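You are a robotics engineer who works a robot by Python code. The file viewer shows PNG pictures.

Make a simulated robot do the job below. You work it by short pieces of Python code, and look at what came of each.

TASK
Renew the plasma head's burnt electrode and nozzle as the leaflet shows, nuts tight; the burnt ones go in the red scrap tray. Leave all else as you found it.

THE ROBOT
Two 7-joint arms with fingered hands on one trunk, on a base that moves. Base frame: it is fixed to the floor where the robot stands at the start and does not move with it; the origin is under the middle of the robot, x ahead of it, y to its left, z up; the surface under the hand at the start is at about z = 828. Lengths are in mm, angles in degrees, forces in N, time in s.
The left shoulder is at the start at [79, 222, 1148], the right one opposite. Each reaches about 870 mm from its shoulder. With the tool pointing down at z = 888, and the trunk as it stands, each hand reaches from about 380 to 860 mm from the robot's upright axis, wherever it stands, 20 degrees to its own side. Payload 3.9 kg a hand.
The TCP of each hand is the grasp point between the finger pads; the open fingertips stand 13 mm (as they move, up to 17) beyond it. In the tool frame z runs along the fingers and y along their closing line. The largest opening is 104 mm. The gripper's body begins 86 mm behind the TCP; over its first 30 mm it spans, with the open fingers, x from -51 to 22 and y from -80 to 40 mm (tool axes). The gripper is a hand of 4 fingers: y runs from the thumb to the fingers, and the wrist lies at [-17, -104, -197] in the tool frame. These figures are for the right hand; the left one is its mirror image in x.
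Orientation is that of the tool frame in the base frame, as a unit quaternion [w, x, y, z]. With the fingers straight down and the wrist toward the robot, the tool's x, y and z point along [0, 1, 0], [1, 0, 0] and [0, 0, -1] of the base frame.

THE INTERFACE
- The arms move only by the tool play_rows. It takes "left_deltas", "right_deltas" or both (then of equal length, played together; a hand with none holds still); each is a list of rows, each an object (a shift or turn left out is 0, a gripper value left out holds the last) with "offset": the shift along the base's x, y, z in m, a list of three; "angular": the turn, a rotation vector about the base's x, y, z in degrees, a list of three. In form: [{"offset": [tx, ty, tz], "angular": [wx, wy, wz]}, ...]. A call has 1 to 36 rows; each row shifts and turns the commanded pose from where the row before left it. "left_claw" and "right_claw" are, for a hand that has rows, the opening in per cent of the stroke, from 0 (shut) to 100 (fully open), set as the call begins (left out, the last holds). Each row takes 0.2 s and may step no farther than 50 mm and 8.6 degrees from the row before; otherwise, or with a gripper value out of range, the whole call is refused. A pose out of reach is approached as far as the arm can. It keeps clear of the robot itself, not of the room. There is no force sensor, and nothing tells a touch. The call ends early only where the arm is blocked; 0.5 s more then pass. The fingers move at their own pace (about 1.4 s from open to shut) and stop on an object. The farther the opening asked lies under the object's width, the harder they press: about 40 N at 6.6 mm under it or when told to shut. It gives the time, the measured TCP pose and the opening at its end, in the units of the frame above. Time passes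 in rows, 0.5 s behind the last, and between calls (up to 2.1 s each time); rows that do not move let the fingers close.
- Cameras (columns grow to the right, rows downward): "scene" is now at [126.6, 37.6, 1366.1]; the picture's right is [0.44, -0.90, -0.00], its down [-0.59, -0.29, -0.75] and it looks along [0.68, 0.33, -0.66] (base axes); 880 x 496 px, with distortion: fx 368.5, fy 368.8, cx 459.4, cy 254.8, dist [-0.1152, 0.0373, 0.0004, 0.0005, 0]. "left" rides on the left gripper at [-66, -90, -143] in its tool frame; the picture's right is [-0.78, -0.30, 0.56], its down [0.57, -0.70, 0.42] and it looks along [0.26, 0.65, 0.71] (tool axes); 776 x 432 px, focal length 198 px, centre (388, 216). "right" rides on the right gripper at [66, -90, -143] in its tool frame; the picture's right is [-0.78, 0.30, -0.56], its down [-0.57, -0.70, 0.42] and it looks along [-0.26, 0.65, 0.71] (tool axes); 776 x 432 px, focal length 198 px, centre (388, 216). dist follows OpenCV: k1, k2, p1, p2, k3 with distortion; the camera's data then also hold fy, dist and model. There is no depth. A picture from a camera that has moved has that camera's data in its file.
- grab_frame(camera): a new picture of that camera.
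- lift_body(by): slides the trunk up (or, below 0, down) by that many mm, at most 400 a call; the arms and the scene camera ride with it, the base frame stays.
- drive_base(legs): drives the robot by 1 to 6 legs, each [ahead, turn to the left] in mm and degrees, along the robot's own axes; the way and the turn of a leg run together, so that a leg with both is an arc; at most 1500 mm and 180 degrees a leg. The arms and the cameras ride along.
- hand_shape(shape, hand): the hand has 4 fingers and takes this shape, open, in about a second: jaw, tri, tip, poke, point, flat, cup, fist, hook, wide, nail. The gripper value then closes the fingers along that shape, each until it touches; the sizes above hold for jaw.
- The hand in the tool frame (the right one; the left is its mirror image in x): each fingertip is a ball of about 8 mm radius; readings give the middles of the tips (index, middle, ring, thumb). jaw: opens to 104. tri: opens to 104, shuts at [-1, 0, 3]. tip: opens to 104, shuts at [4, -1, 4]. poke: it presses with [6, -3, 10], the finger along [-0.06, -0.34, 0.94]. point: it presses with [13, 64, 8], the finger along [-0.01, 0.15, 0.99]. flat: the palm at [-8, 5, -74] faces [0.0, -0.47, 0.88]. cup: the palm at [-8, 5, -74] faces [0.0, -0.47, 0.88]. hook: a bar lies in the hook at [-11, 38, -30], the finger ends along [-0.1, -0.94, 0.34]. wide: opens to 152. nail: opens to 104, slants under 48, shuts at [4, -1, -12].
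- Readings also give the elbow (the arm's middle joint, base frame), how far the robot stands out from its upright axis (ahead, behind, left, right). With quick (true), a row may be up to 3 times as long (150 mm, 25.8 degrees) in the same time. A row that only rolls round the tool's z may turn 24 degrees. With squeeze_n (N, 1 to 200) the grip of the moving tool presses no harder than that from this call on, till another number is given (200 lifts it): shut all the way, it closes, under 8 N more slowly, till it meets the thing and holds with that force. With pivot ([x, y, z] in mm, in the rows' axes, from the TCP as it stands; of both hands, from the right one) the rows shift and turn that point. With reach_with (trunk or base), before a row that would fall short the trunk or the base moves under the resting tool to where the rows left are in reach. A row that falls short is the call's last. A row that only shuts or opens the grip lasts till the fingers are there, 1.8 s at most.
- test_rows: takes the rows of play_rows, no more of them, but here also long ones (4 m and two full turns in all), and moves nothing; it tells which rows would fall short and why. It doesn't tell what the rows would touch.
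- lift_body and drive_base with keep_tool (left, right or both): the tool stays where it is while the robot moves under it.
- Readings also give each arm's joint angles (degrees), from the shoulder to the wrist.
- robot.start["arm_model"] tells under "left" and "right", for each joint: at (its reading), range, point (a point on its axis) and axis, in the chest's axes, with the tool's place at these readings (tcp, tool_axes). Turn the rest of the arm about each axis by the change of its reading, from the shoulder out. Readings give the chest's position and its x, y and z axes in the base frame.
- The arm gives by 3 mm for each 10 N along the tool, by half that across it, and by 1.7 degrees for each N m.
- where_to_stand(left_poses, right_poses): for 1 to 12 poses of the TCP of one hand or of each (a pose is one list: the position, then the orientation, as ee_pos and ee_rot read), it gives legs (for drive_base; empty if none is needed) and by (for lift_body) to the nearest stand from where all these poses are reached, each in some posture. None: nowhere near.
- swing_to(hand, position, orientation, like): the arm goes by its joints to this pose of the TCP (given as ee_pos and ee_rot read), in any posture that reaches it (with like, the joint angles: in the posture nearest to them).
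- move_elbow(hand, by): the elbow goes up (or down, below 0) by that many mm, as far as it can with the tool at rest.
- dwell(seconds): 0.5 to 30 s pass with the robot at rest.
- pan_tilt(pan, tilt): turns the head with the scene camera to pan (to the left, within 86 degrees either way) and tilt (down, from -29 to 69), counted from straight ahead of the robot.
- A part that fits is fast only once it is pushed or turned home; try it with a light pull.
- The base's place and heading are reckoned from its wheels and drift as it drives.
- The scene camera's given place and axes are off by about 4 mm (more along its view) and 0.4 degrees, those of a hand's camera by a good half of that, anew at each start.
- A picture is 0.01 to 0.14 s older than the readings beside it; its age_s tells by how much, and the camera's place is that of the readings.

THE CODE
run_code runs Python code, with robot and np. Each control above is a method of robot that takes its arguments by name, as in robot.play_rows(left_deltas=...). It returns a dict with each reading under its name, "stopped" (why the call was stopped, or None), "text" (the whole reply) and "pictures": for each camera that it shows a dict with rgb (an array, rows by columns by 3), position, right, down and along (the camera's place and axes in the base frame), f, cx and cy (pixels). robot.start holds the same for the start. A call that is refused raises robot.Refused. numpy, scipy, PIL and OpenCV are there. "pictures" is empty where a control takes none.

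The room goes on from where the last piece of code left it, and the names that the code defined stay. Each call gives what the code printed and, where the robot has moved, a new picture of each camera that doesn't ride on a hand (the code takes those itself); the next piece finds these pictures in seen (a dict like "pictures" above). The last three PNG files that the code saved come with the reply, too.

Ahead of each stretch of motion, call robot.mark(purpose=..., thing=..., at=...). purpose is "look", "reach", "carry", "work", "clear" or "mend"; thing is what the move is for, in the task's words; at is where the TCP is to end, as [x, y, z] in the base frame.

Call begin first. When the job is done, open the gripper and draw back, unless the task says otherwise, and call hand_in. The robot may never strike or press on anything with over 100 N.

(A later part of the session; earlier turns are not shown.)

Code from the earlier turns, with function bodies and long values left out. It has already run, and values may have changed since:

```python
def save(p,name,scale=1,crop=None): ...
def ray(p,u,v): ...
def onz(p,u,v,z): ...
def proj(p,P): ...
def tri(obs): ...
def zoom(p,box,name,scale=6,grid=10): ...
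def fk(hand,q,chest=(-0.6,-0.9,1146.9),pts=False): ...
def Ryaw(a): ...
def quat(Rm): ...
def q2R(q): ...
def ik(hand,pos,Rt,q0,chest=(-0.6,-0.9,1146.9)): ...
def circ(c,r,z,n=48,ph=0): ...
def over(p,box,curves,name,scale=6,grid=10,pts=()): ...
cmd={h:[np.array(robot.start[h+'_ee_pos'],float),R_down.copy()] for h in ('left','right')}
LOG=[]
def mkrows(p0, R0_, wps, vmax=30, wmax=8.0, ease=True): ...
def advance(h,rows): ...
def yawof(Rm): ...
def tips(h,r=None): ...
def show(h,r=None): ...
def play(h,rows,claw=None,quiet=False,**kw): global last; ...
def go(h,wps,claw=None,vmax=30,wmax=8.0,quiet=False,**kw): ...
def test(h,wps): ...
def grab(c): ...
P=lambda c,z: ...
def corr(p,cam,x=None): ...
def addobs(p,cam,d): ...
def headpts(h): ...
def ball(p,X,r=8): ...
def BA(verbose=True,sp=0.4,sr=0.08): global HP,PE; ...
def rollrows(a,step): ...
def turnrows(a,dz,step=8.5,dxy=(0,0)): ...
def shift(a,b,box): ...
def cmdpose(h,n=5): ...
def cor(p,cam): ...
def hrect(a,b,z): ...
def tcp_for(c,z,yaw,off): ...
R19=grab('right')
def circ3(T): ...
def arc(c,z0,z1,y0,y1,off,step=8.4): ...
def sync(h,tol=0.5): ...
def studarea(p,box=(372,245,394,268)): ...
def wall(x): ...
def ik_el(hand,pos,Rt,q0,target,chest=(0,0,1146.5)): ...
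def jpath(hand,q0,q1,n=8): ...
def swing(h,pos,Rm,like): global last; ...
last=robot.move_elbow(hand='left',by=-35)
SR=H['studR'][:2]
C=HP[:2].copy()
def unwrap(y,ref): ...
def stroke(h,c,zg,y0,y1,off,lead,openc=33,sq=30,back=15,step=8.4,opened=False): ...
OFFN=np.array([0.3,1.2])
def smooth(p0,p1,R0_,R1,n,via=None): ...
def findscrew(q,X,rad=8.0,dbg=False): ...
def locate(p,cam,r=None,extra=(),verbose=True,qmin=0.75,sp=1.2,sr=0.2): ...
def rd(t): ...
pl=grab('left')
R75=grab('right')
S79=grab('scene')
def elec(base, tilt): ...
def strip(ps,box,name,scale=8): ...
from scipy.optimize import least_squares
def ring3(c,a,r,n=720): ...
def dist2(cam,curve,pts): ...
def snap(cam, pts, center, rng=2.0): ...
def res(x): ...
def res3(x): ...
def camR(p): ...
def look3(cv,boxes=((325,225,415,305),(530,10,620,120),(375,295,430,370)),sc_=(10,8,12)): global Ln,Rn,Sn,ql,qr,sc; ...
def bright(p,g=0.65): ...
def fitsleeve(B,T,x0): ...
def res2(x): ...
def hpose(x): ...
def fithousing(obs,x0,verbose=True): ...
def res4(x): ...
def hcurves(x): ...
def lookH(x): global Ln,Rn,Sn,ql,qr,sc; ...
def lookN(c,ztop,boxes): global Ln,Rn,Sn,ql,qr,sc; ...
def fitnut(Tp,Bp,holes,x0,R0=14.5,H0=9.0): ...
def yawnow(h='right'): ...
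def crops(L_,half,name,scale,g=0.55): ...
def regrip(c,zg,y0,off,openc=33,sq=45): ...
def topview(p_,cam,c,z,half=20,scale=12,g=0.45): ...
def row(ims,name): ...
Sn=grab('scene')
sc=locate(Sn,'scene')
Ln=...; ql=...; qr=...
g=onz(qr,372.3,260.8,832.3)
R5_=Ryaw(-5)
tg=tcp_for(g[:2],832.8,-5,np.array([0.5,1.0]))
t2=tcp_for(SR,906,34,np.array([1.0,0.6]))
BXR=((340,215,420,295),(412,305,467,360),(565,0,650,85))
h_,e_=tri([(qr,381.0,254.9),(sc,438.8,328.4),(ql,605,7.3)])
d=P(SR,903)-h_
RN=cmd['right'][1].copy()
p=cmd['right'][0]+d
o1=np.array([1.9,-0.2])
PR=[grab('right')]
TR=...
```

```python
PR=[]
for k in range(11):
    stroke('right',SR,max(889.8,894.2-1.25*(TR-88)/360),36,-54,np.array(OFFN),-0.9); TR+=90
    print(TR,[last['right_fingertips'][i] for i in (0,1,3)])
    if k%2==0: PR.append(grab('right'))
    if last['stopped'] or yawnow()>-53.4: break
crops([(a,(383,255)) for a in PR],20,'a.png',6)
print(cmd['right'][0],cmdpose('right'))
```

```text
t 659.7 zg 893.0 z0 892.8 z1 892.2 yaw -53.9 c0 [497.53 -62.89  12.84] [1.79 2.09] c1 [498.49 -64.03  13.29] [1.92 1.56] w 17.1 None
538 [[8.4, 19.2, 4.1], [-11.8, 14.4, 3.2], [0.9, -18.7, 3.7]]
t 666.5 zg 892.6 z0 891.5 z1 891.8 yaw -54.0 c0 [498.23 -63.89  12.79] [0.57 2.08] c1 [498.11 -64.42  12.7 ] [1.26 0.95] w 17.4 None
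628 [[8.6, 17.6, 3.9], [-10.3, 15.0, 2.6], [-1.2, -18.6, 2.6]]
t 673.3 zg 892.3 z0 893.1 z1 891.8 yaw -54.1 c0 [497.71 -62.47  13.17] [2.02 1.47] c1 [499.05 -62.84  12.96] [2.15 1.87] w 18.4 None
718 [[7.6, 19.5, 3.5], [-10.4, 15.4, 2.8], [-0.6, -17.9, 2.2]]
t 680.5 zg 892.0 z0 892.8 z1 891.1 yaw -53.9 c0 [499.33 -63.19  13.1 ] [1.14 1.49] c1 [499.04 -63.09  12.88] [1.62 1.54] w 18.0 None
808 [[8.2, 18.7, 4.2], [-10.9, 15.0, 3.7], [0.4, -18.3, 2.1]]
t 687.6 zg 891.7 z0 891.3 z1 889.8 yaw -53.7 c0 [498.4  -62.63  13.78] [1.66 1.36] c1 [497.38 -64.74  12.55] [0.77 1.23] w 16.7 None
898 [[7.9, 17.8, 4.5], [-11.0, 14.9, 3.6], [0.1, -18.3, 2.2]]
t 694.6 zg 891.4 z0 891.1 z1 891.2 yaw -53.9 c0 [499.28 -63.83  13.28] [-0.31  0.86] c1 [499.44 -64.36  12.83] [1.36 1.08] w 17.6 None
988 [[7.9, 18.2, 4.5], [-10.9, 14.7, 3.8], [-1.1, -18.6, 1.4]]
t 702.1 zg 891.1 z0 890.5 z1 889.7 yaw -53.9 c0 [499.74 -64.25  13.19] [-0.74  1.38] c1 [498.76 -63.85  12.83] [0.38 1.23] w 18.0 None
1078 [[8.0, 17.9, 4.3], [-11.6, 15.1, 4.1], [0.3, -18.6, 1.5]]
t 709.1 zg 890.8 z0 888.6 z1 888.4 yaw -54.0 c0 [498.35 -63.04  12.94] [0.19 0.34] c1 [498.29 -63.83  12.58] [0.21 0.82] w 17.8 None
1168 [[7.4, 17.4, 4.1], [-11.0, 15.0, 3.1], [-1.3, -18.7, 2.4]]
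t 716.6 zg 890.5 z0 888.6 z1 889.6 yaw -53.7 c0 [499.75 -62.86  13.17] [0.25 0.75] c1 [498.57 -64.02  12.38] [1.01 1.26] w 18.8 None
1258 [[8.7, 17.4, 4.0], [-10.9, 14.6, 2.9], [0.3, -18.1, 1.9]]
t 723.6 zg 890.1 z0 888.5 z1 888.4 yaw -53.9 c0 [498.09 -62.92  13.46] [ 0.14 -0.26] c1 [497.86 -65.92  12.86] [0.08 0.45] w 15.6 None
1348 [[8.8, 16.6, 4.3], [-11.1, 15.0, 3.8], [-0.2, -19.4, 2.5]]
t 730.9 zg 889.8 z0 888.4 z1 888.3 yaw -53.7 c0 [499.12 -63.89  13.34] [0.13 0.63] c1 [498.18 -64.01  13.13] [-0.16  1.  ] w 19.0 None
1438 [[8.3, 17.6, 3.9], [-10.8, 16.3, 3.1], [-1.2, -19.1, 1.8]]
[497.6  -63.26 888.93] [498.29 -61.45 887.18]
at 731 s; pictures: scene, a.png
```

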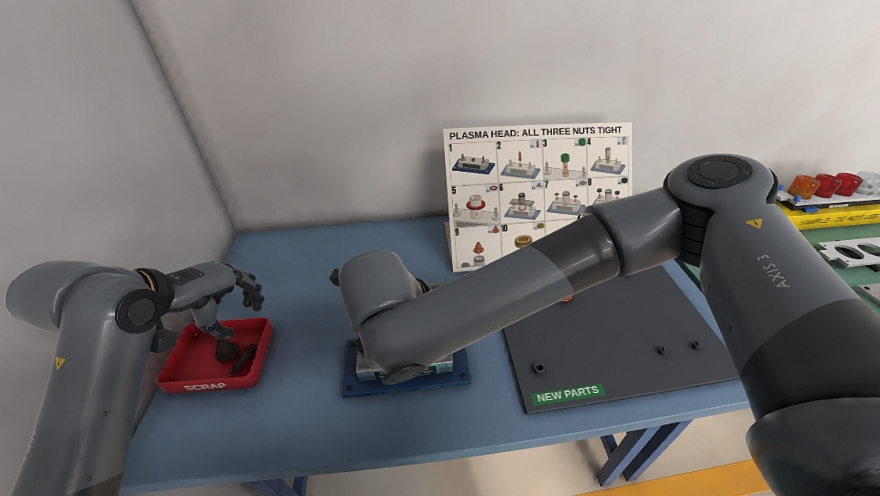

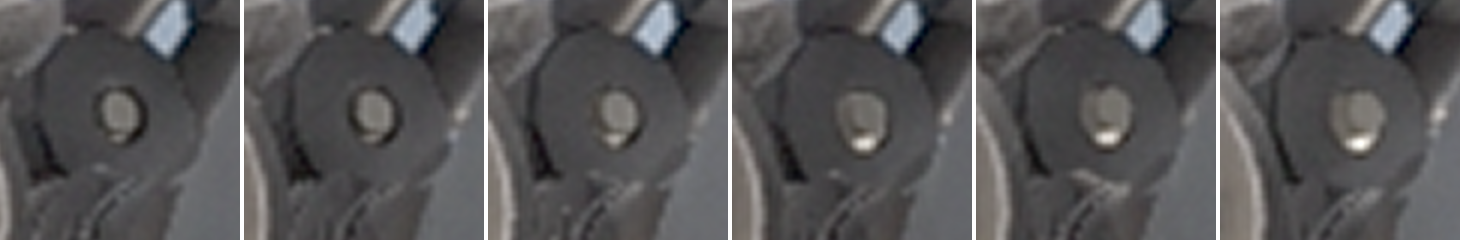

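```python
def tighten(c,zg,y0,y1,off,stepdeg=15,lim=1.0,openc=33,sq=45,dz=0.0):
    regrip(c,zg,y0,off,openc=openc,sq=sq)
    base=(yawnow()-y0+180)%360-180; y=y0; out=[]
    while y>y1+1e-6:
        yn=max(y1,y-stepdeg)
        go('right',arc(c,zg+dz,zg+dz,y,yn,off,step=7.6),quiet=True); y=yn
        lag=(yawnow()-y+180)%360-180
        print('yaw',y,'lag %.2f (base %.2f)'%(lag,base),last['right_ee_pos'],[last['right_fingertips'][i] for i in (0,1,3)],last['stopped'])
        if lag>lim or last['stopped']: return True,y
    return False,y
ok,y=tighten(SR,890.3,36,-54,np.array(OFFN),stepdeg=15,lim=1.15)
TR+=36-y; print(ok,TR)
R104=grab('right'); crops([(R19,(383,255)),(R104,(383,255))],22,'a.png',12)
```

```text
right t 735.6 pos [498.6, -61.9, 889.2] err [ 0.85  3.1  -1.1 ] yaw 36.2 rerr [ 0.1  -0.05  0.15] w 18.3 stop None
   tips [[7.7, 15.9, 4.0], [-11.0, 14.6, 2.5], [-29.9, -6.7, -60.4], [-1.2, -21.0, 1.6]] q [91.0, 71.4, -108.3, 132.1, 41.4, -37.7, 69.5] chestz 1147.5
yaw 21 lag 0.35 (base 0.15) [499.0, -61.8, 888.5] [[7.7, 15.9, 4.0], [-11.1, 14.8, 3.5], [-1.2, -21.0, 1.6]] None
yaw 6 lag -0.00 (base 0.15) [498.9, -62.2, 888.6] [[7.7, 15.9, 4.0], [-11.1, 14.8, 3.5], [-1.7, -19.3, 2.3]] None
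yaw -9 lag 0.40 (base 0.15) [498.4, -63.2, 888.1] [[7.7, 15.9, 4.0], [-11.1, 14.8, 3.5], [-1.7, -20.3, 2.3]] None
yaw -24 lag 0.43 (base 0.15) [498.6, -63.3, 888.1] [[7.7, 15.9, 4.0], [-11.1, 14.8, 3.5], [-1.7, -20.3, 2.3]] None
yaw -39 lag 0.44 (base 0.15) [499.8, -63.6, 887.7] [[7.7, 15.9, 4.0], [-11.1, 14.8, 3.5], [0.6, -19.8, 1.9]] None
yaw -54 lag 0.62 (base 0.15) [500.0, -63.4, 887.7] [[7.7, 15.9, 4.0], [-11.1, 14.8, 3.5], [-0.6, -19.2, 2.1]] None
False 1528
at 741 s; pictures: scene, a.png
```

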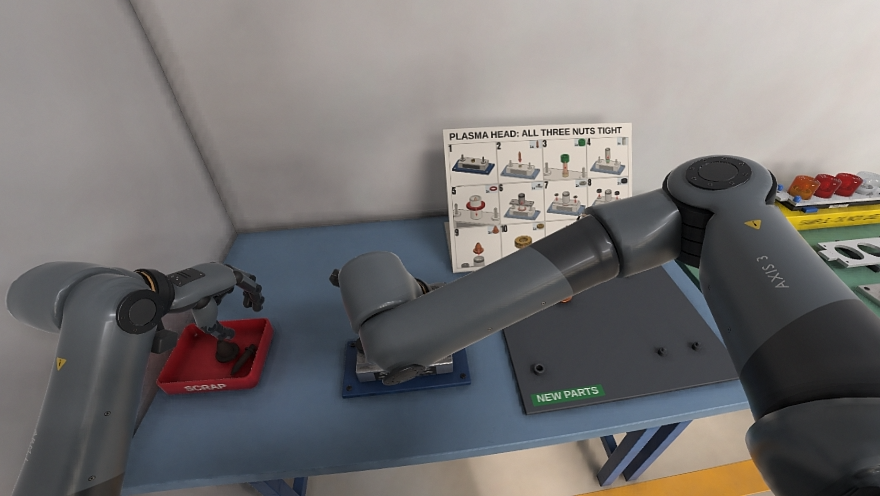

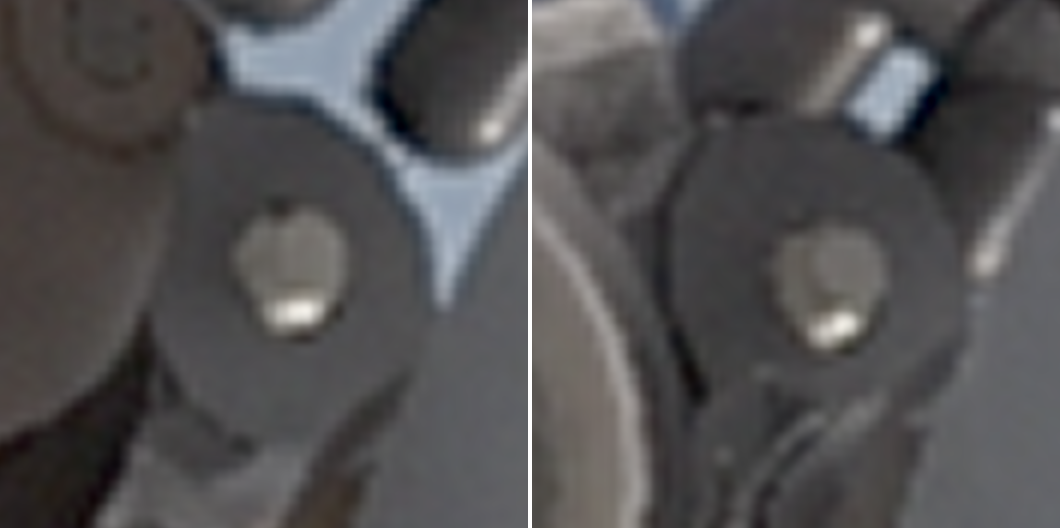

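```python
ok,y=tighten(SR,890.8,36,-54,np.array(OFFN),stepdeg=15,lim=1.3)
TR+=36-y; print(ok,TR)
R105=grab('right'); crops([(R104,(383,255)),(R105,(383,255))],22,'a.png',12)
```

```text
right t 745.4 pos [500.2, -62.8, 890.1] err [ 2.45  2.2  -0.7 ] yaw 36.3 rerr [0.1  0.2  0.25] w 15.3 stop None
   tips [[8.1, 15.4, 3.5], [-11.8, 13.9, 3.4], [-29.7, -7.7, -63.2], [-0.7, -21.1, 2.2]] q [89.9, 71.7, -106.8, 132.0, 42.6, -37.9, 68.1] chestz 1147.5
yaw 21 lag 0.76 (base 0.26) [499.7, -62.4, 890.4] [[7.6, 13.9, 4.2], [-11.8, 13.9, 3.4], [-5.2, -20.5, 2.6]] None
yaw 6 lag 1.29 (base 0.26) [499.9, -62.8, 890.5] [[7.6, 13.9, 4.2], [-11.0, 15.1, 3.7], [-4.2, -20.9, 1.8]] None
yaw -9 lag 1.54 (base 0.26) [501.3, -59.2, 890.2] [[7.7, 12.4, 3.7], [-10.7, 15.8, 4.1], [3.3, -18.7, 1.9]] None
True 1573
at 748 s; pictures: scene, a.png
```

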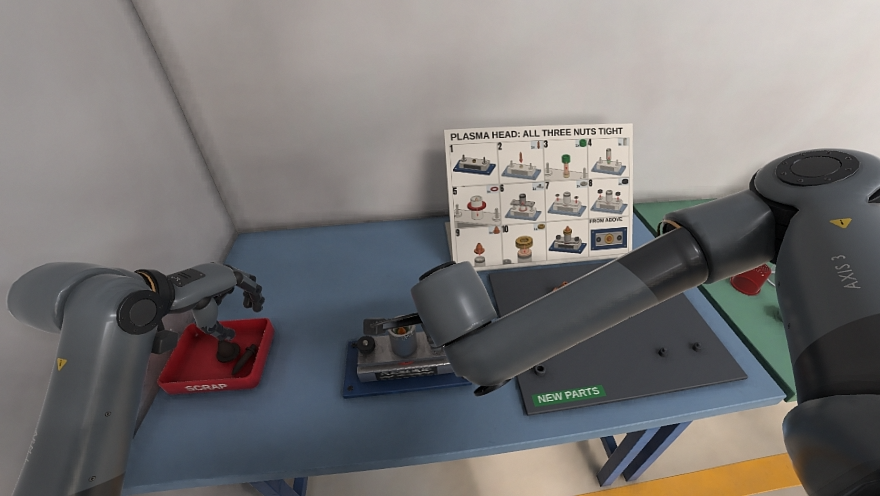

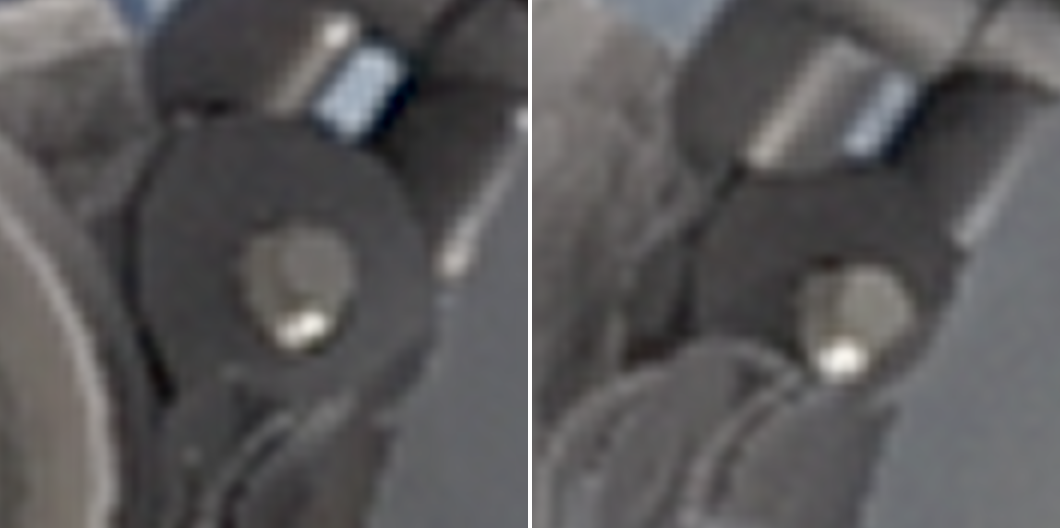

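```python
zoom(bright(S101) if 'S101' in globals() else bright(S79),(540,272,585,312),'a.png',scale=18)
zoom(bright(R75),(400,385,470,432),'b.png',scale=14)
zoom(bright(pl),(410,70,460,120),'c.png',scale=16)
```

```text
at 748 s; pictures: a.png, b.png, c.png
```

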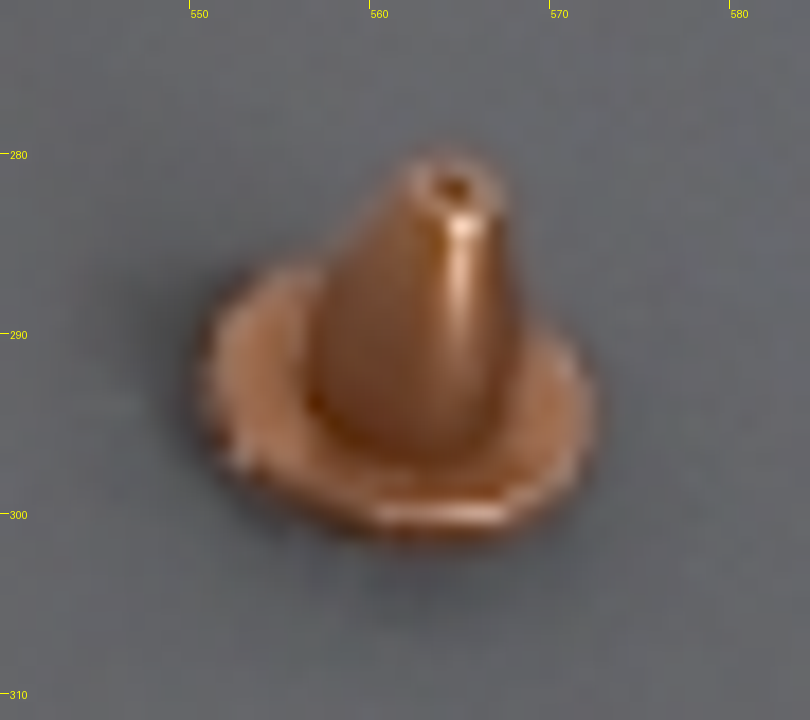

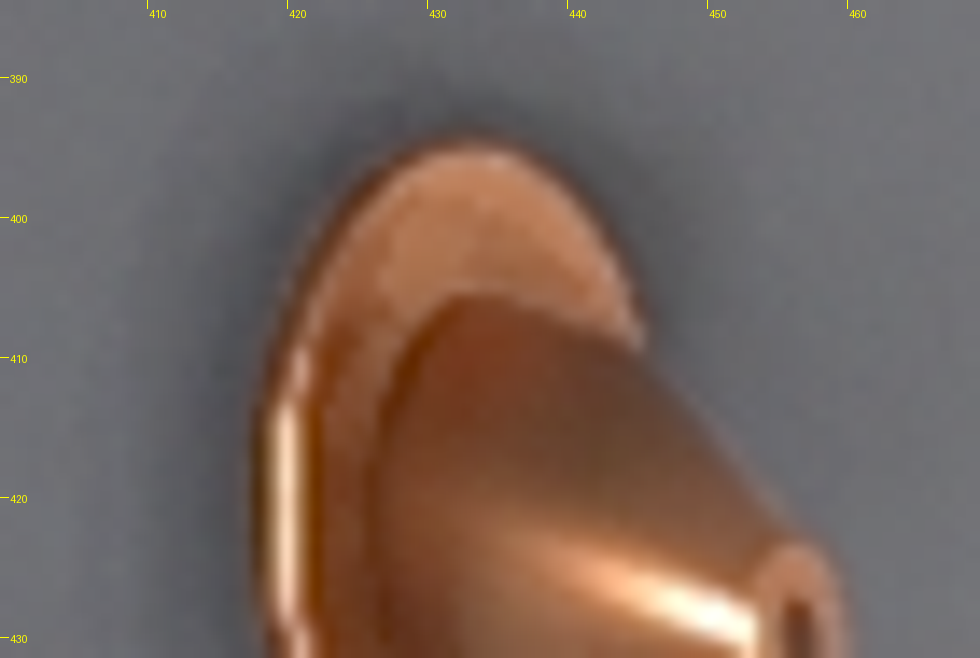

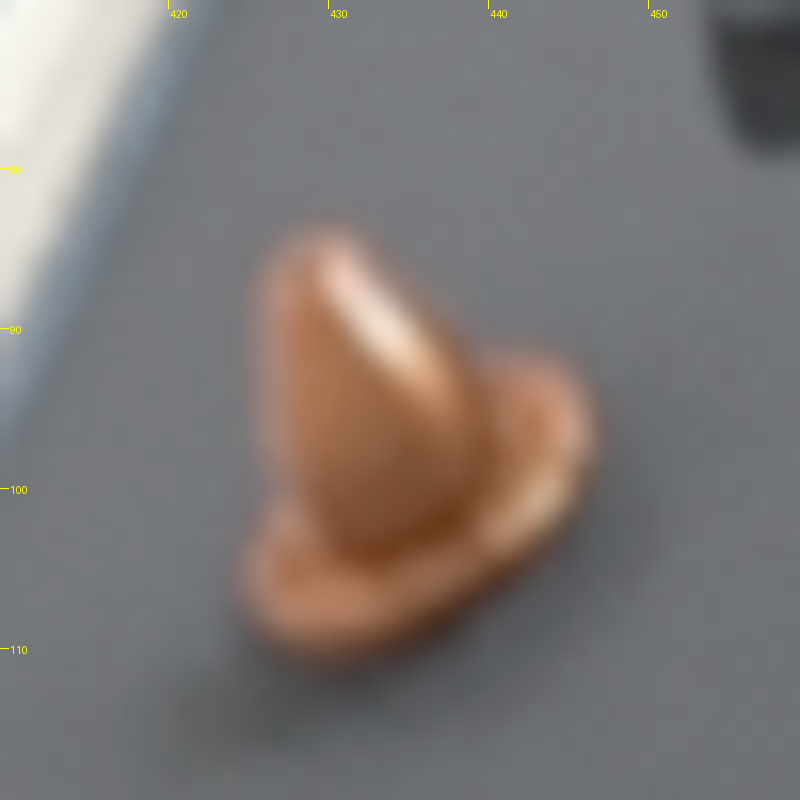

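```python
cS=corr(S79,'scene'); cR=corr(R75,'right'); cL=corr(pl,'left')
t_,e_=tri([(cS,564.5,281.9),(cR,456.4,430),(cL,428.8,86.3)]); print(t_,e_)
Fp=[(cS,[(551,293),(553,288),(556,286.3),(572.5,294),(570,298.5),(564,300.2),(556,298)]),(cR,[(433,395),(425,400.5),(420,415),(420,425),(441,400.5),(445,408)]),(cL,[(424.7,105),(429,109),(438,105.5),(446.3,96),(443,92)])]
def res5(x):
    o=[]
    for c_,pts in Fp: o+=list(dist2(c_,ring3(x[:3],[0,0,1],x[3],90),pts))
    return np.array(o)
s5=least_squares(res5,[t_[0],t_[1],t_[2]-31,20]); print(s5.x,np.abs(s5.fun).max())
NZ=s5.x[:2]; zf=s5.x[2]
cv=[circ(NZ,20,zf),circ(NZ,11.5,zf),circ(NZ,11.5,zf+10),circ(NZ,4.5,t_[2])]
over(bright(cS),(540,272,585,312),cv,'a.png',scale=18); over(bright(cR),(400,385,470,432),cv,'b.png',scale=14); over(bright(cL),(410,70,460,120),cv,'c.png',scale=16)
for i,l in enumerate(LOG[:34]):
    print(i,l['t'],l['left_ee_pos'],l['left_grip_width'],[l['left_fingertips'][k] for k in (0,1,3)],'| R',l['right_ee_pos'],l['right_grip_width'])
```

```text
[ 588.13 -326.82  866.19] [1.3, 0.5, 0.8]
[ 588.46 -326.97  834.9    21.18] 1.1048570625265288
0 4.6 [517.2, 275.7, 1036.0] 103.5 [[-12.0, 58.5, 3.1], [10.7, 60.3, 4.1], [0.3, -60.2, 1.1]] | R [506.4, -1.0, 990.1] 77.0
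1 5.9 [517.4, 275.3, 1036.2] 103.5 [[-12.0, 58.5, 3.1], [10.7, 60.3, 4.1], [0.3, -60.2, 1.1]] | R [504.0, -1.5, 929.1] 77.0
2 6.6 [517.3, 275.2, 1036.3] 103.5 [[-12.0, 58.5, 3.1], [10.7, 60.3, 4.1], [0.3, -60.2, 1.1]] | R [502.9, -4.6, 931.0] 65.0
3 8.2 [517.5, 275.3, 1036.2] 103.5 [[-12.0, 58.5, 3.1], [10.7, 60.3, 4.1], [0.3, -60.2, 1.1]] | R [503.1, -4.5, 930.5] 37.2
4 11.0 [518.0, 275.7, 1036.1] 103.5 [[-12.0, 58.5, 3.1], [10.7, 60.3, 4.1], [0.3, -60.2, 1.1]] | R [504.3, -3.6, 931.1] 34.2
5 13.8 [517.5, 275.4, 1036.2] 103.5 [[-12.0, 58.5, 3.1], [10.7, 60.3, 4.1], [0.3, -60.2, 1.1]] | R [501.9, -3.8, 929.8] 34.2
6 17.0 [517.3, 276.3, 1035.7] 103.5 [[-12.0, 58.5, 3.1], [10.7, 60.3, 4.1], [0.3, -60.2, 1.1]] | R [503.2, -3.7, 931.2] 66.6
7 19.0 [517.6, 275.9, 1035.9] 103.5 [[-12.0, 58.5, 3.1], [10.7, 60.3, 4.1], [0.3, -60.2, 1.1]] | R [502.5, -5.5, 931.4] 37.7
8 23.9 [517.9, 276.3, 1036.0] 103.5 [[-12.0, 58.5, 3.1], [10.7, 60.3, 4.1], [0.3, -60.2, 1.1]] | R [503.0, -2.6, 933.5] 36.9
9 24.4 [518.3, 276.3, 1035.7] 103.5 [[-12.0, 58.5, 3.1], [10.7, 60.3, 4.1], [0.3, -60.2, 1.1]] | R [503.0, -2.5, 933.8] 36.8
10 24.9 [517.5, 276.3, 1036.3] 103.5 [[-12.0, 58.5, 3.1], [10.7, 60.3, 4.1], [0.3, -60.2, 1.1]] | R [502.9, -2.5, 933.2] 36.8
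11 29.2 [517.6, 276.0, 1036.3] 103.5 [[-12.0, 58.5, 3.1], [10.7, 60.3, 4.1], [0.3, -60.2, 1.1]] | R [504.4, -4.9, 931.2] 66.3
12 31.2 [516.9, 274.8, 1036.1] 103.5 [[-12.0, 58.5, 3.1], [10.7, 60.3, 4.1], [0.3, -60.2, 1.1]] | R [504.2, -5.3, 930.7] 37.3
13 36.1 [518.2, 275.7, 1036.2] 103.5 [[-12.0, 58.5, 3.1], [10.7, 60.3, 4.1], [0.3, -60.2, 1.1]] | R [503.0, -1.5, 933.3] 35.6
14 39.7 [518.4, 276.1, 1035.5] 103.5 [[-12.0, 58.5, 3.1], [10.7, 60.3, 4.1], [0.3, -60.2, 1.1]] | R [503.5, -5.4, 931.7] 66.7
15 41.7 [518.4, 275.6, 1035.8] 103.5 [[-12.0, 58.5, 3.1], [10.7, 60.3, 4.1], [0.3, -60.2, 1.1]] | R [503.1, -5.3, 931.5] 37.8
16 47.2 [518.8, 276.6, 1035.3] 103.5 [[-12.0, 58.5, 3.1], [10.7, 60.3, 4.1], [0.3, -60.2, 1.1]] | R [502.6, -2.0, 933.9] 36.4
17 50.9 [516.9, 273.7, 1035.5] 103.5 [[-12.0, 58.5, 3.1], [10.7, 60.3, 4.1], [0.3, -60.2, 1.1]] | R [502.8, -4.7, 932.3] 65.3
18 53.0 [516.8, 274.2, 1035.4] 103.5 [[-12.0, 58.5, 3.1], [10.7, 60.3, 4.1], [0.3, -60.2, 1.1]] | R [502.5, -4.7, 932.8] 38.2
19 58.4 [518.8, 276.4, 1035.3] 103.5 [[-12.0, 58.5, 3.1], [10.7, 60.3, 4.1], [0.3, -60.2, 1.1]] | R [503.4, -2.6, 934.6] 36.4
20 62.0 [516.3, 275.5, 1036.4] 103.5 [[-12.0, 58.5, 3.1], [10.7, 60.3, 4.1], [0.3, -60.2, 1.1]] | R [503.6, -4.6, 934.7] 67.4
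21 64.0 [518.5, 274.9, 1036.0] 103.5 [[-12.0, 58.5, 3.1], [10.7, 60.3, 4.1], [0.3, -60.2, 1.1]] | R [502.9, -4.8, 933.9] 37.3
22 69.4 [516.0, 277.3, 1036.7] 103.5 [[-12.0, 58.5, 3.1], [10.7, 60.3, 4.1], [0.3, -60.2, 1.1]] | R [503.1, -5.0, 937.4] 35.7
23 70.9 [516.9, 275.1, 1037.2] 103.5 [[-12.0, 58.5, 3.1], [10.7, 60.3, 4.1], [0.3, -60.2, 1.1]] | R [502.0, -5.2, 992.1] 35.7
24 74.7 [517.3, 275.2, 1037.0] 103.5 [[-12.0, 58.5, 3.1], [10.7, 60.3, 4.1], [0.3, -60.2, 1.1]] | R [631.3, -114.1, 835.1] 35.8
25 75.4 [517.2, 275.3, 1037.0] 103.5 [[-12.0, 58.5, 3.1], [10.7, 60.3, 4.1], [0.3, -60.2, 1.1]] | R [630.9, -115.1, 834.1] 35.8
26 76.0 [517.1, 275.3, 1037.2] 103.5 [[-12.0, 58.5, 3.1], [10.7, 60.3, 4.1], [0.3, -60.2, 1.1]] | R [630.4, -113.8, 833.0] 35.8
27 76.5 [516.4, 276.4, 1036.7] 103.5 [[-12.0, 58.5, 3.1], [10.7, 60.3, 4.1], [0.3, -60.2, 1.1]] | R [630.4, -114.0, 832.9] 35.4
28 76.9 [517.3, 274.8, 1035.8] 103.5 [[-12.0, 58.5, 3.1], [10.7, 60.3, 4.1], [0.3, -60.2, 1.1]] | R [630.4, -114.3, 833.0] 35.4
29 79.0 [517.0, 274.8, 1036.2] 103.5 [[-12.0, 58.5, 3.1], [10.7, 60.3, 4.1], [0.3, -60.2, 1.1]] | R [629.4, -114.7, 862.4] 66.5
30 82.2 [517.2, 275.0, 1036.1] 103.5 [[-12.0, 58.5, 3.1], [10.7, 60.3, 4.1], [0.3, -60.2, 1.1]] | R [497.8, -68.1, 934.3] 43.0
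31 83.8 [517.3, 274.9, 1036.0] 103.5 [[-12.0, 58.5, 3.1], [10.7, 60.3, 4.1], [0.3, -60.2, 1.1]] | R [497.3, -63.8, 889.2] 42.2
32 85.8 [517.2, 274.5, 1036.2] 103.5 [[-12.0, 58.5, 3.1], [10.7, 60.3, 4.1], [0.3, -60.2, 1.1]] | R [496.0, -63.3, 889.9] 17.7
33 88.6 [517.8, 274.6, 1035.8] 103.5 [[-12.0, 58.5, 3.1], [10.7, 60.3, 4.1], [0.3, -60.2, 1.1]] | R [498.2, -65.7, 889.7] 17.1
at 748 s; pictures: a.png, b.png, c.png
```

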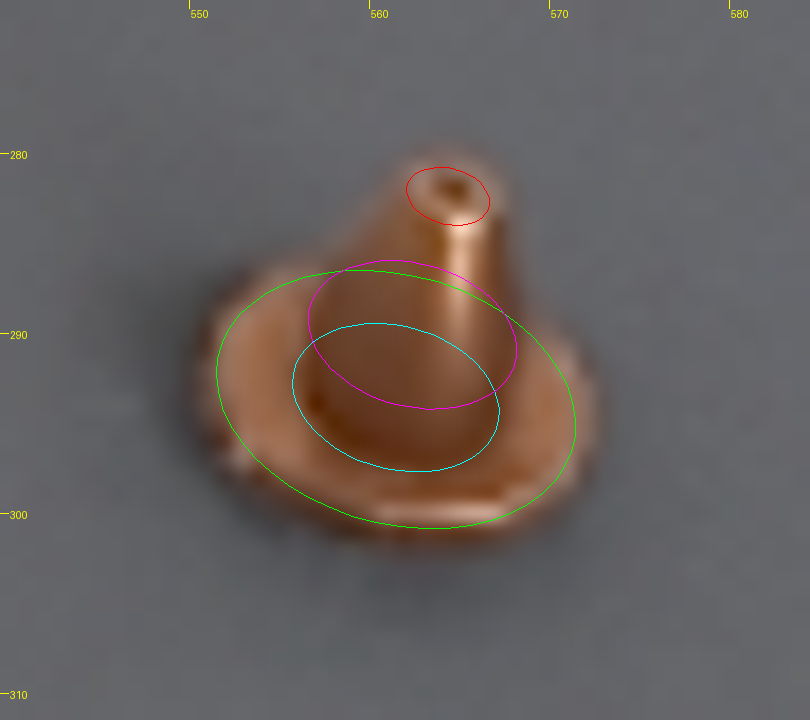

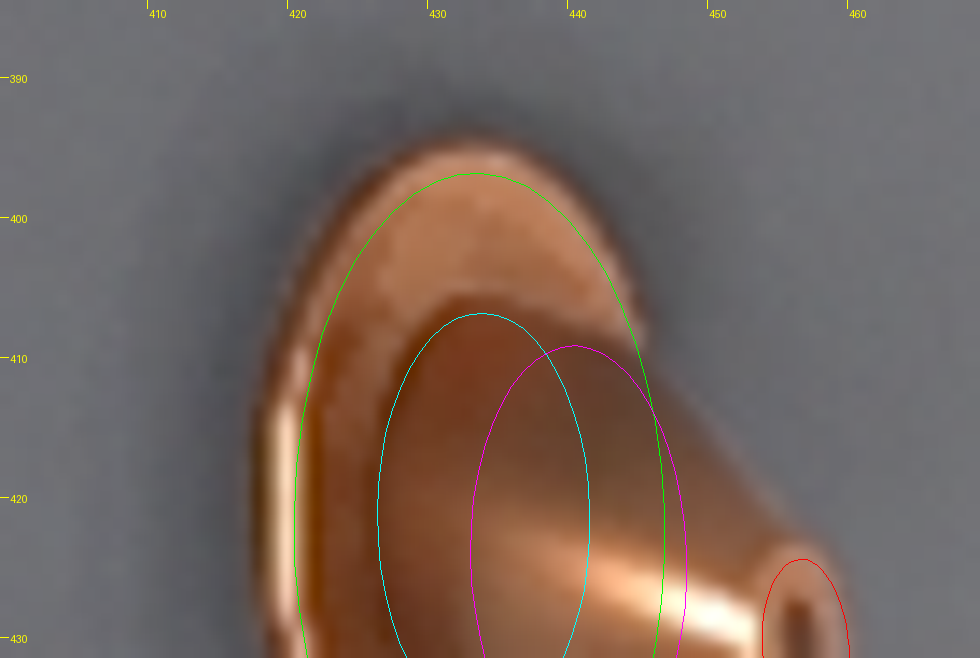

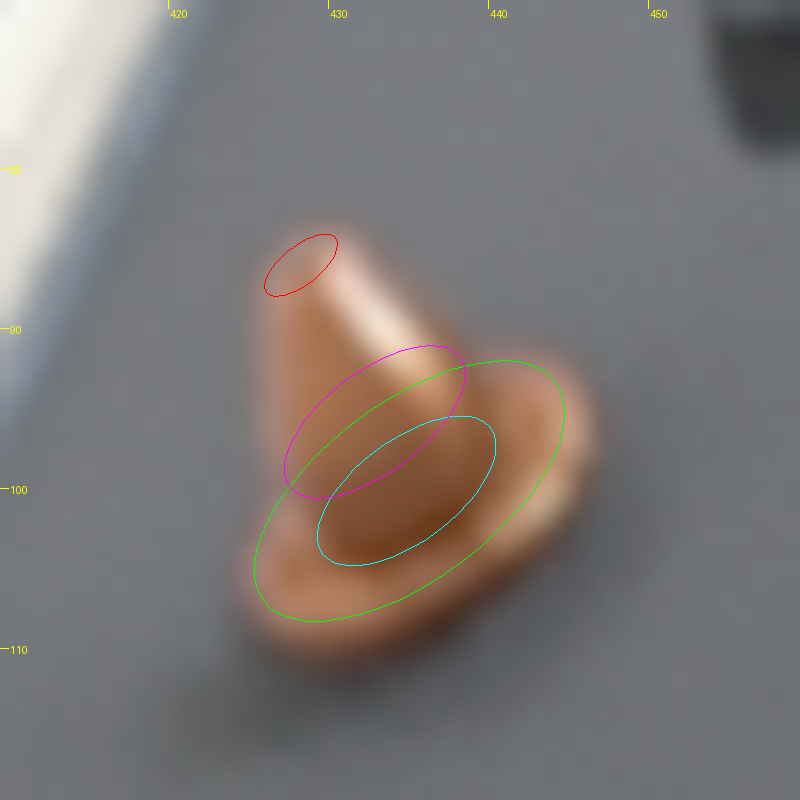

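```python
for i,l in enumerate(LOG[84:95]):
    print(i+84,l['t'],l['left_ee_pos'],l['left_grip_width'],[l['left_fingertips'][k] for k in (0,1,3)])
sync('right')
p=cmd['right'][0].copy(); Rc=cmd['right'][1].copy()
NZ=np.array([588.3,-327.0]); YZ=70
tg=tcp_for(NZ,885,YZ,np.array([-0.8,1.0]))
wps=[(p+[0,0,24],Rc,12),(np.array([520,-130,935.]),Ryaw(15),25),(np.array([575,-290,925.]),Ryaw(60),30),(tg+[0,0,12],Ryaw(YZ),20),(tg,Ryaw(YZ),12)]
robot.mark(purpose='clear',thing='right thumb nut',at=[float(p[0]),float(p[1]),float(p[2]+24)])
r=play('right',[{},{}],claw=35,quiet=True)
t=test('right',wps)
if 'every row is in reach' in t['text']:
    robot.mark(purpose='reach',thing='new nozzle',at=[float(tg[0]),float(tg[1]),847.5])
    r=go('right',wps)
    R106=grab('right'); S106=grab('scene'); L106=grab('left')
    qr=corr(R106,'right'); sc=locate(S106,'scene')
    cv=[circ(NZ,21,834.9),circ(NZ,12,834.9),circ(NZ,12,847),circ(NZ,4.5,866.2)]
    over(bright(qr),(330,225,410,305),cv,'a.png',scale=11)
    zoom(bright(S106),(345,305,465,385),'b.png',scale=10)
```

```text
84 194.2 [517.0, 274.9, 1035.9] 103.5 [[-12.0, 58.5, 3.1], [10.7, 60.3, 4.1], [0.3, -60.2, 1.1]]
85 196.8 [517.5, 274.7, 1035.5] 103.5 [[-12.0, 58.5, 3.1], [10.7, 60.3, 4.1], [0.3, -60.2, 1.1]]
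86 199.3 [503.0, -4.4, 990.3] 103.5 [[-12.0, 58.5, 3.1], [10.7, 60.3, 4.1], [0.3, -60.2, 1.1]]
87 200.9 [501.4, -4.3, 941.7] 31.9 [[-8.8, 20.4, 2.8], [10.2, 20.9, 2.6], [-0.8, -17.8, 0.8]]
88 202.7 [501.5, -4.4, 942.0] 18.9 [[-9.0, 15.7, 3.3], [10.7, 16.2, 3.1], [0.6, -15.6, 1.9]]
89 204.2 [502.0, -4.6, 977.8] 17.1 [[-9.0, 15.7, 3.3], [10.7, 16.2, 3.1], [0.3, -14.9, 2.4]]
90 205.9 [574.7, 297.4, 898.6] 17.1 [[-9.0, 15.7, 3.3], [10.7, 16.2, 3.1], [0.3, -14.9, 2.4]]
91 207.5 [577.0, 311.0, 845.7] 17.3 [[-9.0, 15.7, 3.3], [10.7, 16.2, 3.1], [0.3, -14.9, 2.4]]
92 208.0 [576.5, 310.9, 845.4] 17.5 [[-9.0, 15.7, 3.3], [10.4, 15.7, 2.1], [0.3, -14.9, 2.4]]
93 210.3 [577.7, 301.4, 896.3] 35.6 [[-8.9, 25.1, 4.1], [10.4, 24.0, 3.1], [0.9, -25.8, 2.8]]
94 211.9 [576.3, 263.6, 944.6] 35.6 [[-8.9, 25.1, 4.1], [10.4, 24.0, 3.1], [0.9, -25.8, 2.8]]
every row is in reach
right fingertips at the last pose, as now bent (base frame): [[588.0, -300.0, 881.0], [607.0, -307.0, 881.0], [614.0, -345.0, 940.0], [578.0, -354.0, 882.0]]
right t 752.7 pos [586.7, -328.0, 885.1] err [-0.51 -0.33  0.1 ] yaw 70.3 rerr [ 0.23 -0.04  0.3 ] w 38.8 stop None
   tips [[8.7, 25.5, 3.9], [-11.5, 25.5, 3.0], [-30.1, -7.3, -54.1], [-0.1, -28.6, 3.2]] q [80.1, 81.1, -91.4, 86.4, 138.7, -54.0, -68.0] chestz 1143.7
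scene ['scrFL', 'scrFR', 'scrBR'] corr [ 0.22  0.16 -0.27  0.03 -0.03  0.01] sd [1.01 1.05 1.  ] res 0.12 tcp None yaw 0.00
at 753 s; pictures: scene, a.png, b.png
```

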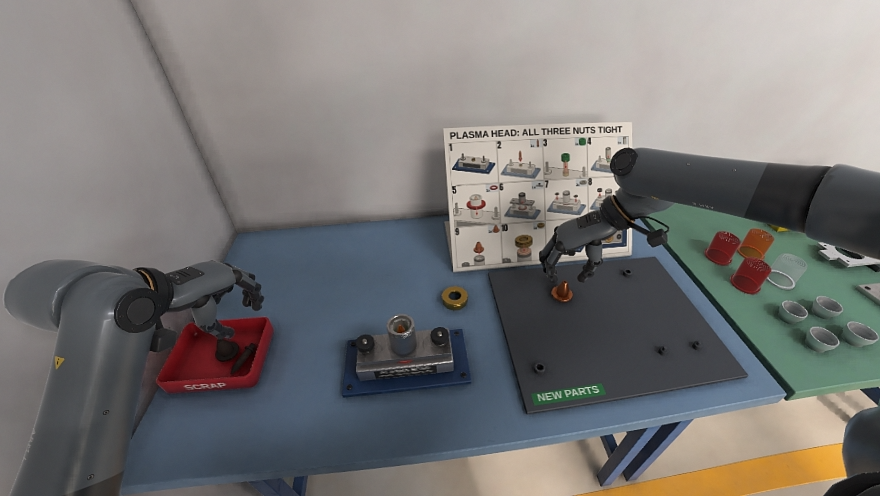

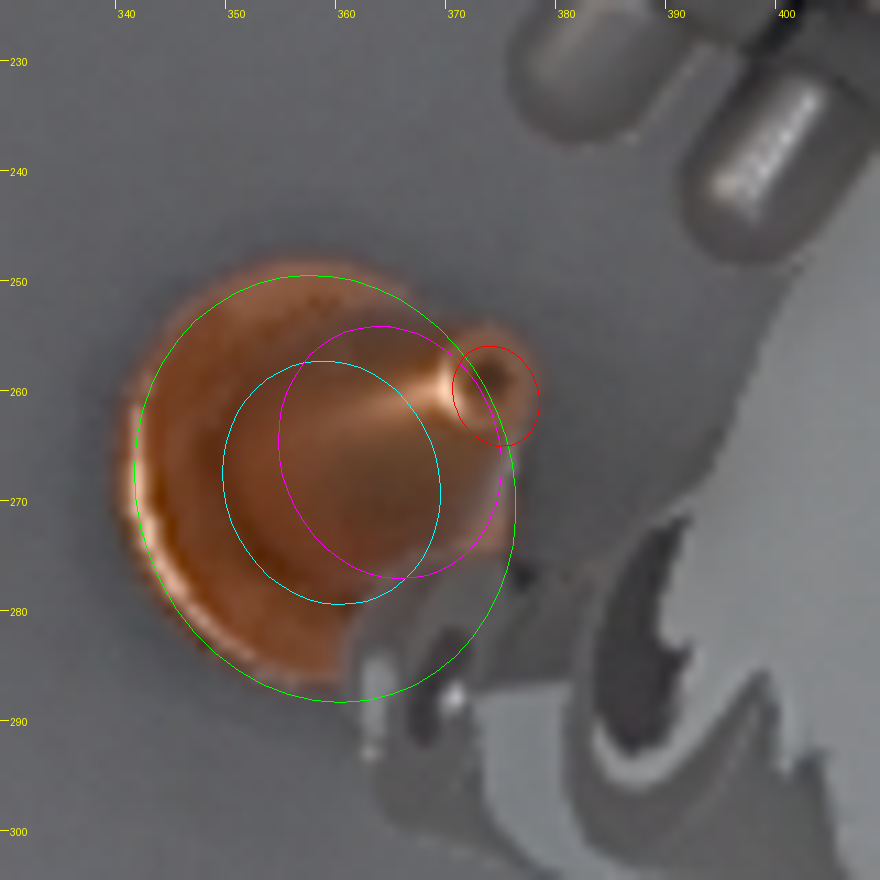

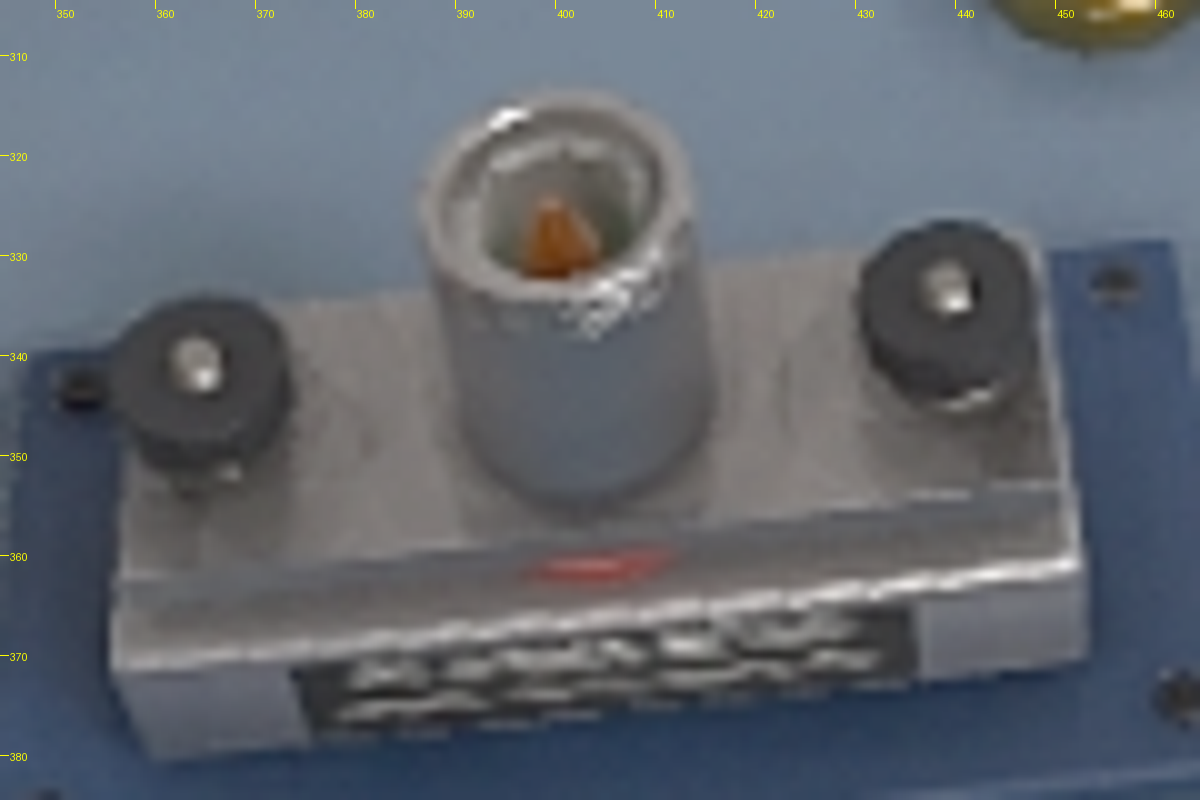

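```python
g=onz(qr,373.8,258.7,866.2); print(g)
tg=cmd['right'][0].copy(); tcpn=np.array(last['right_ee_pos'])
want=tcp_for(g[:2],847.5,YZ,np.array([-0.8,1.0])); tg=tg+0.7*(want-tcpn)*[1,1,0]; tg[2]=847.5; print(want,tg)
RZ=Ryaw(YZ)
r=go('right',[(tg+[0,0,18],RZ,11),(tg,RZ,7)],claw=33)
r=play('right',[{},{},{}],claw=0,squeeze_n=20)
R107=grab('right')
t2=tcp_for(C,953,85,np.array([-0.8,1.0]))
robot.mark(purpose='carry',thing='new nozzle',at=[float(t2[0]),float(t2[1]),942.5])
p=cmd['right'][0].copy()
r=go('right',[(p+[0,0,12],RZ,6),(p+[-6,15,70],RZ,24),(np.array([545,-160,965.]),Ryaw(78),32),(t2+[4,-20,12],Ryaw(84),28),(t2+[0,0,4],Ryaw(85),10),(t2,Ryaw(85),4)])
def lookZ(zf,c=None,extra=[]):
    global qr,ql,sc,Rn,Sn,Ln
    c=C if c is None else c
    Rn=grab('right'); Sn=grab('scene'); Ln=grab('left')
    qr=locate(Rn,'right'); ql=locate(Ln,'left',verbose=False); sc=locate(Sn,'scene',verbose=False)
    cv=[circ(c,21,zf),circ(c,4.5,zf+31.3),circ(c,21,zf-3),circ(c,20.5,926)]+extra
    over(bright(qr),(335,215,425,300),cv,'a.png',scale=10); over(bright(sc),(375,290,430,350),cv,'b.png',scale=14); over(bright(ql),(520,0,630,80),cv,'c.png',scale=9)
lookZ(940.4)
```

```text
[ 587.24 -325.44  866.2 ]
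[ 586.15 -326.1   847.5 ] [ 586.82 -326.34  847.5 ]
right t 754.2 pos [586.4, -326.0, 848.1] err [-0.42  0.34  0.6 ] yaw 70.3 rerr [ 0.23 -0.04  0.3 ] w 33.5 stop None
   tips [[9.6, 25.2, 4.5], [-10.3, 25.5, 4.4], [-30.1, -7.3, -54.1], [0.3, -26.3, 3.0]] q [76.0, 78.5, -90.9, 84.8, 138.4, -51.0, -70.2] chestz 1143.6
right t 755.5 pos [586.2, -327.0, 848.6] err [-0.62 -0.66  1.1 ] yaw 70.3 rerr [ 0.32 -0.17  0.3 ] w 19.0 stop None
   tips [[8.5, 15.7, 4.2], [-11.2, 18.6, 4.1], [-29.6, -6.6, -57.2], [-0.8, -19.8, 3.0]] q [76.0, 78.6, -90.8, 84.8, 138.5, -51.0, -70.3] chestz 1143.6
right t 759.8 pos [502.1, -5.8, 952.8] err [-0.22 -0.27 -0.2 ] yaw 85.0 rerr [-0.1   0.23 -0.04] w 18.3 stop None
   tips [[7.4, 17.6, 5.0], [-10.9, 20.2, 4.5], [-29.6, -5.3, -63.6], [-0.6, -19.1, 3.4]] q [100.2, 62.1, -95.0, 115.4, 119.3, -38.1, -25.2] chestz 1146.4
right ['scrFL', 'scrFR', 'scrBR'] corr [-0.41 -0.88 -1.39 -0.15 -0.01  0.09] sd [0.43 0.39 0.54] res 0.16 tcp [501.69  -6.68 951.41] yaw 85.05
at 760 s; pictures: scene, a.png, b.png, c.png
```

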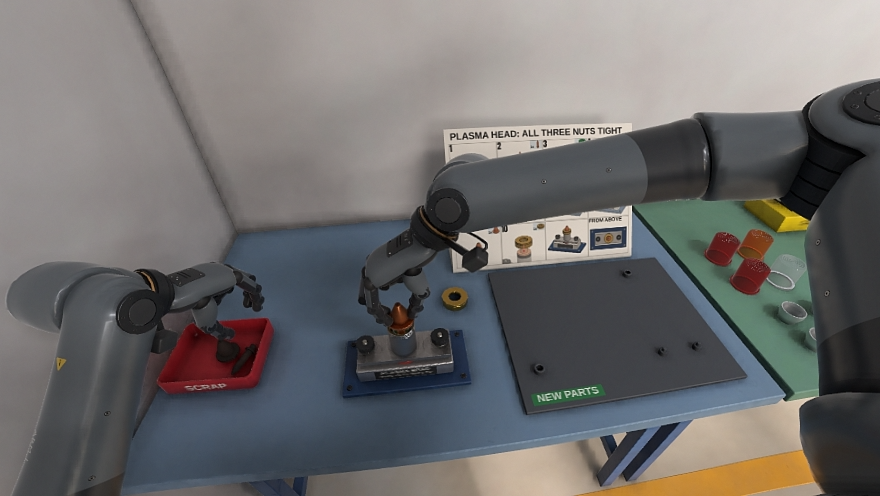

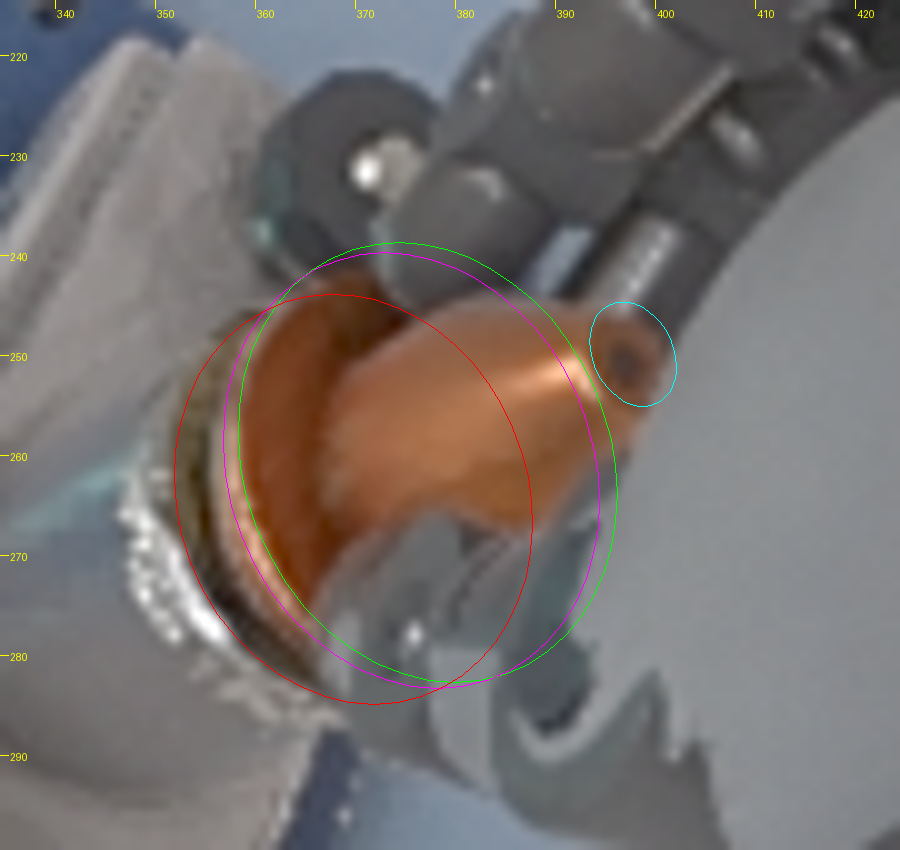

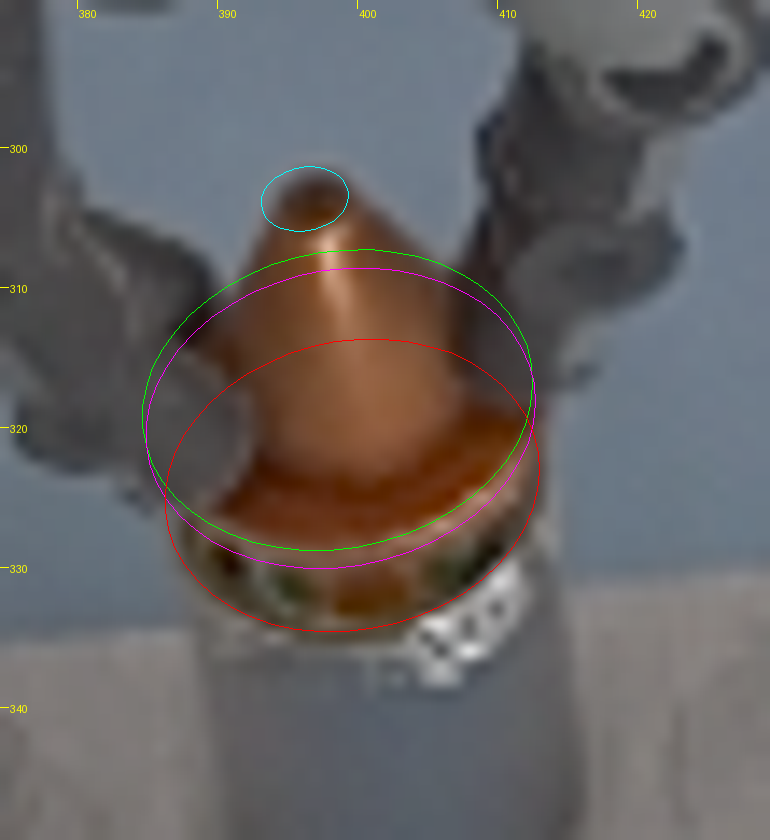

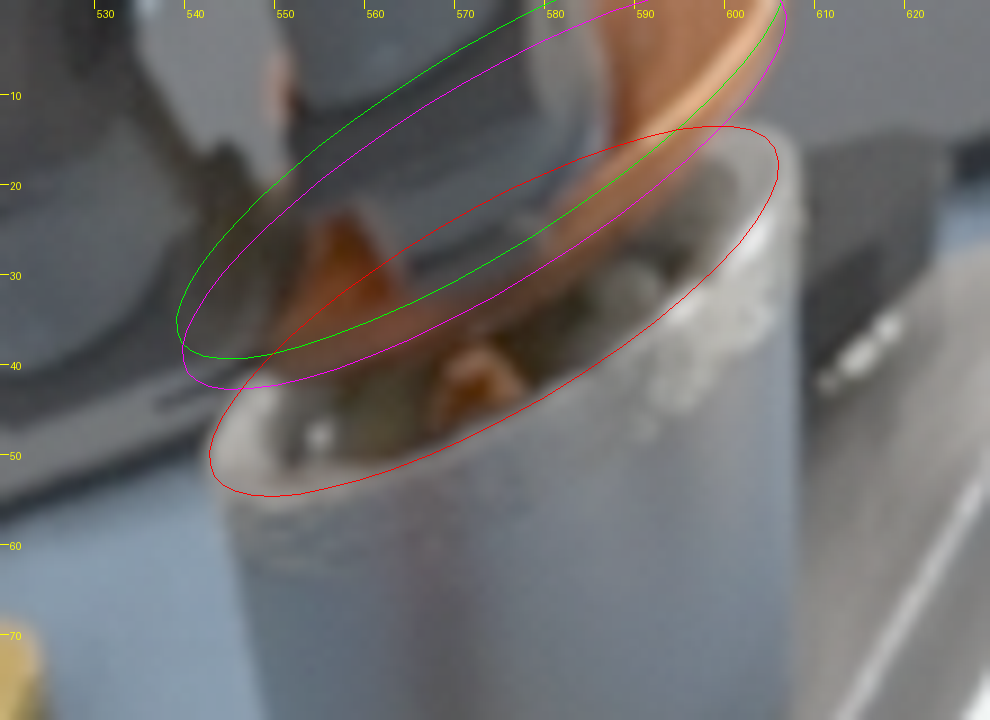

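```python
p=cmd['right'][0]+[-0.3,0.4,0]; R85_=Ryaw(85)
r=go('right',[(p+[0,0,-3],R85_,3),(p+[0,0,-12],R85_,2)])
lookZ(929.5)
```

```text
right t 761.5 pos [500.8, -4.1, 945.3] err [-1.22  1.03  4.3 ] yaw 85.0 rerr [ 0.    0.   -0.04] w 18.5 stop None
   tips [[8.1, 16.5, 4.7], [-10.9, 20.2, 4.5], [-29.6, -5.3, -63.6], [-1.9, -19.8, 2.3]] q [99.6, 61.8, -95.4, 115.4, 118.1, -37.2, -24.9] chestz 1146.0
right ['scrFL', 'scrFR', 'scrBR'] corr [-1.1   0.46 -0.7   0.01  0.05  0.02] sd [0.41 0.37 0.52] res 0.08 tcp [499.7   -3.64 944.6 ] yaw 84.97
at 761 s; pictures: scene, a.png, b.png, c.png
```

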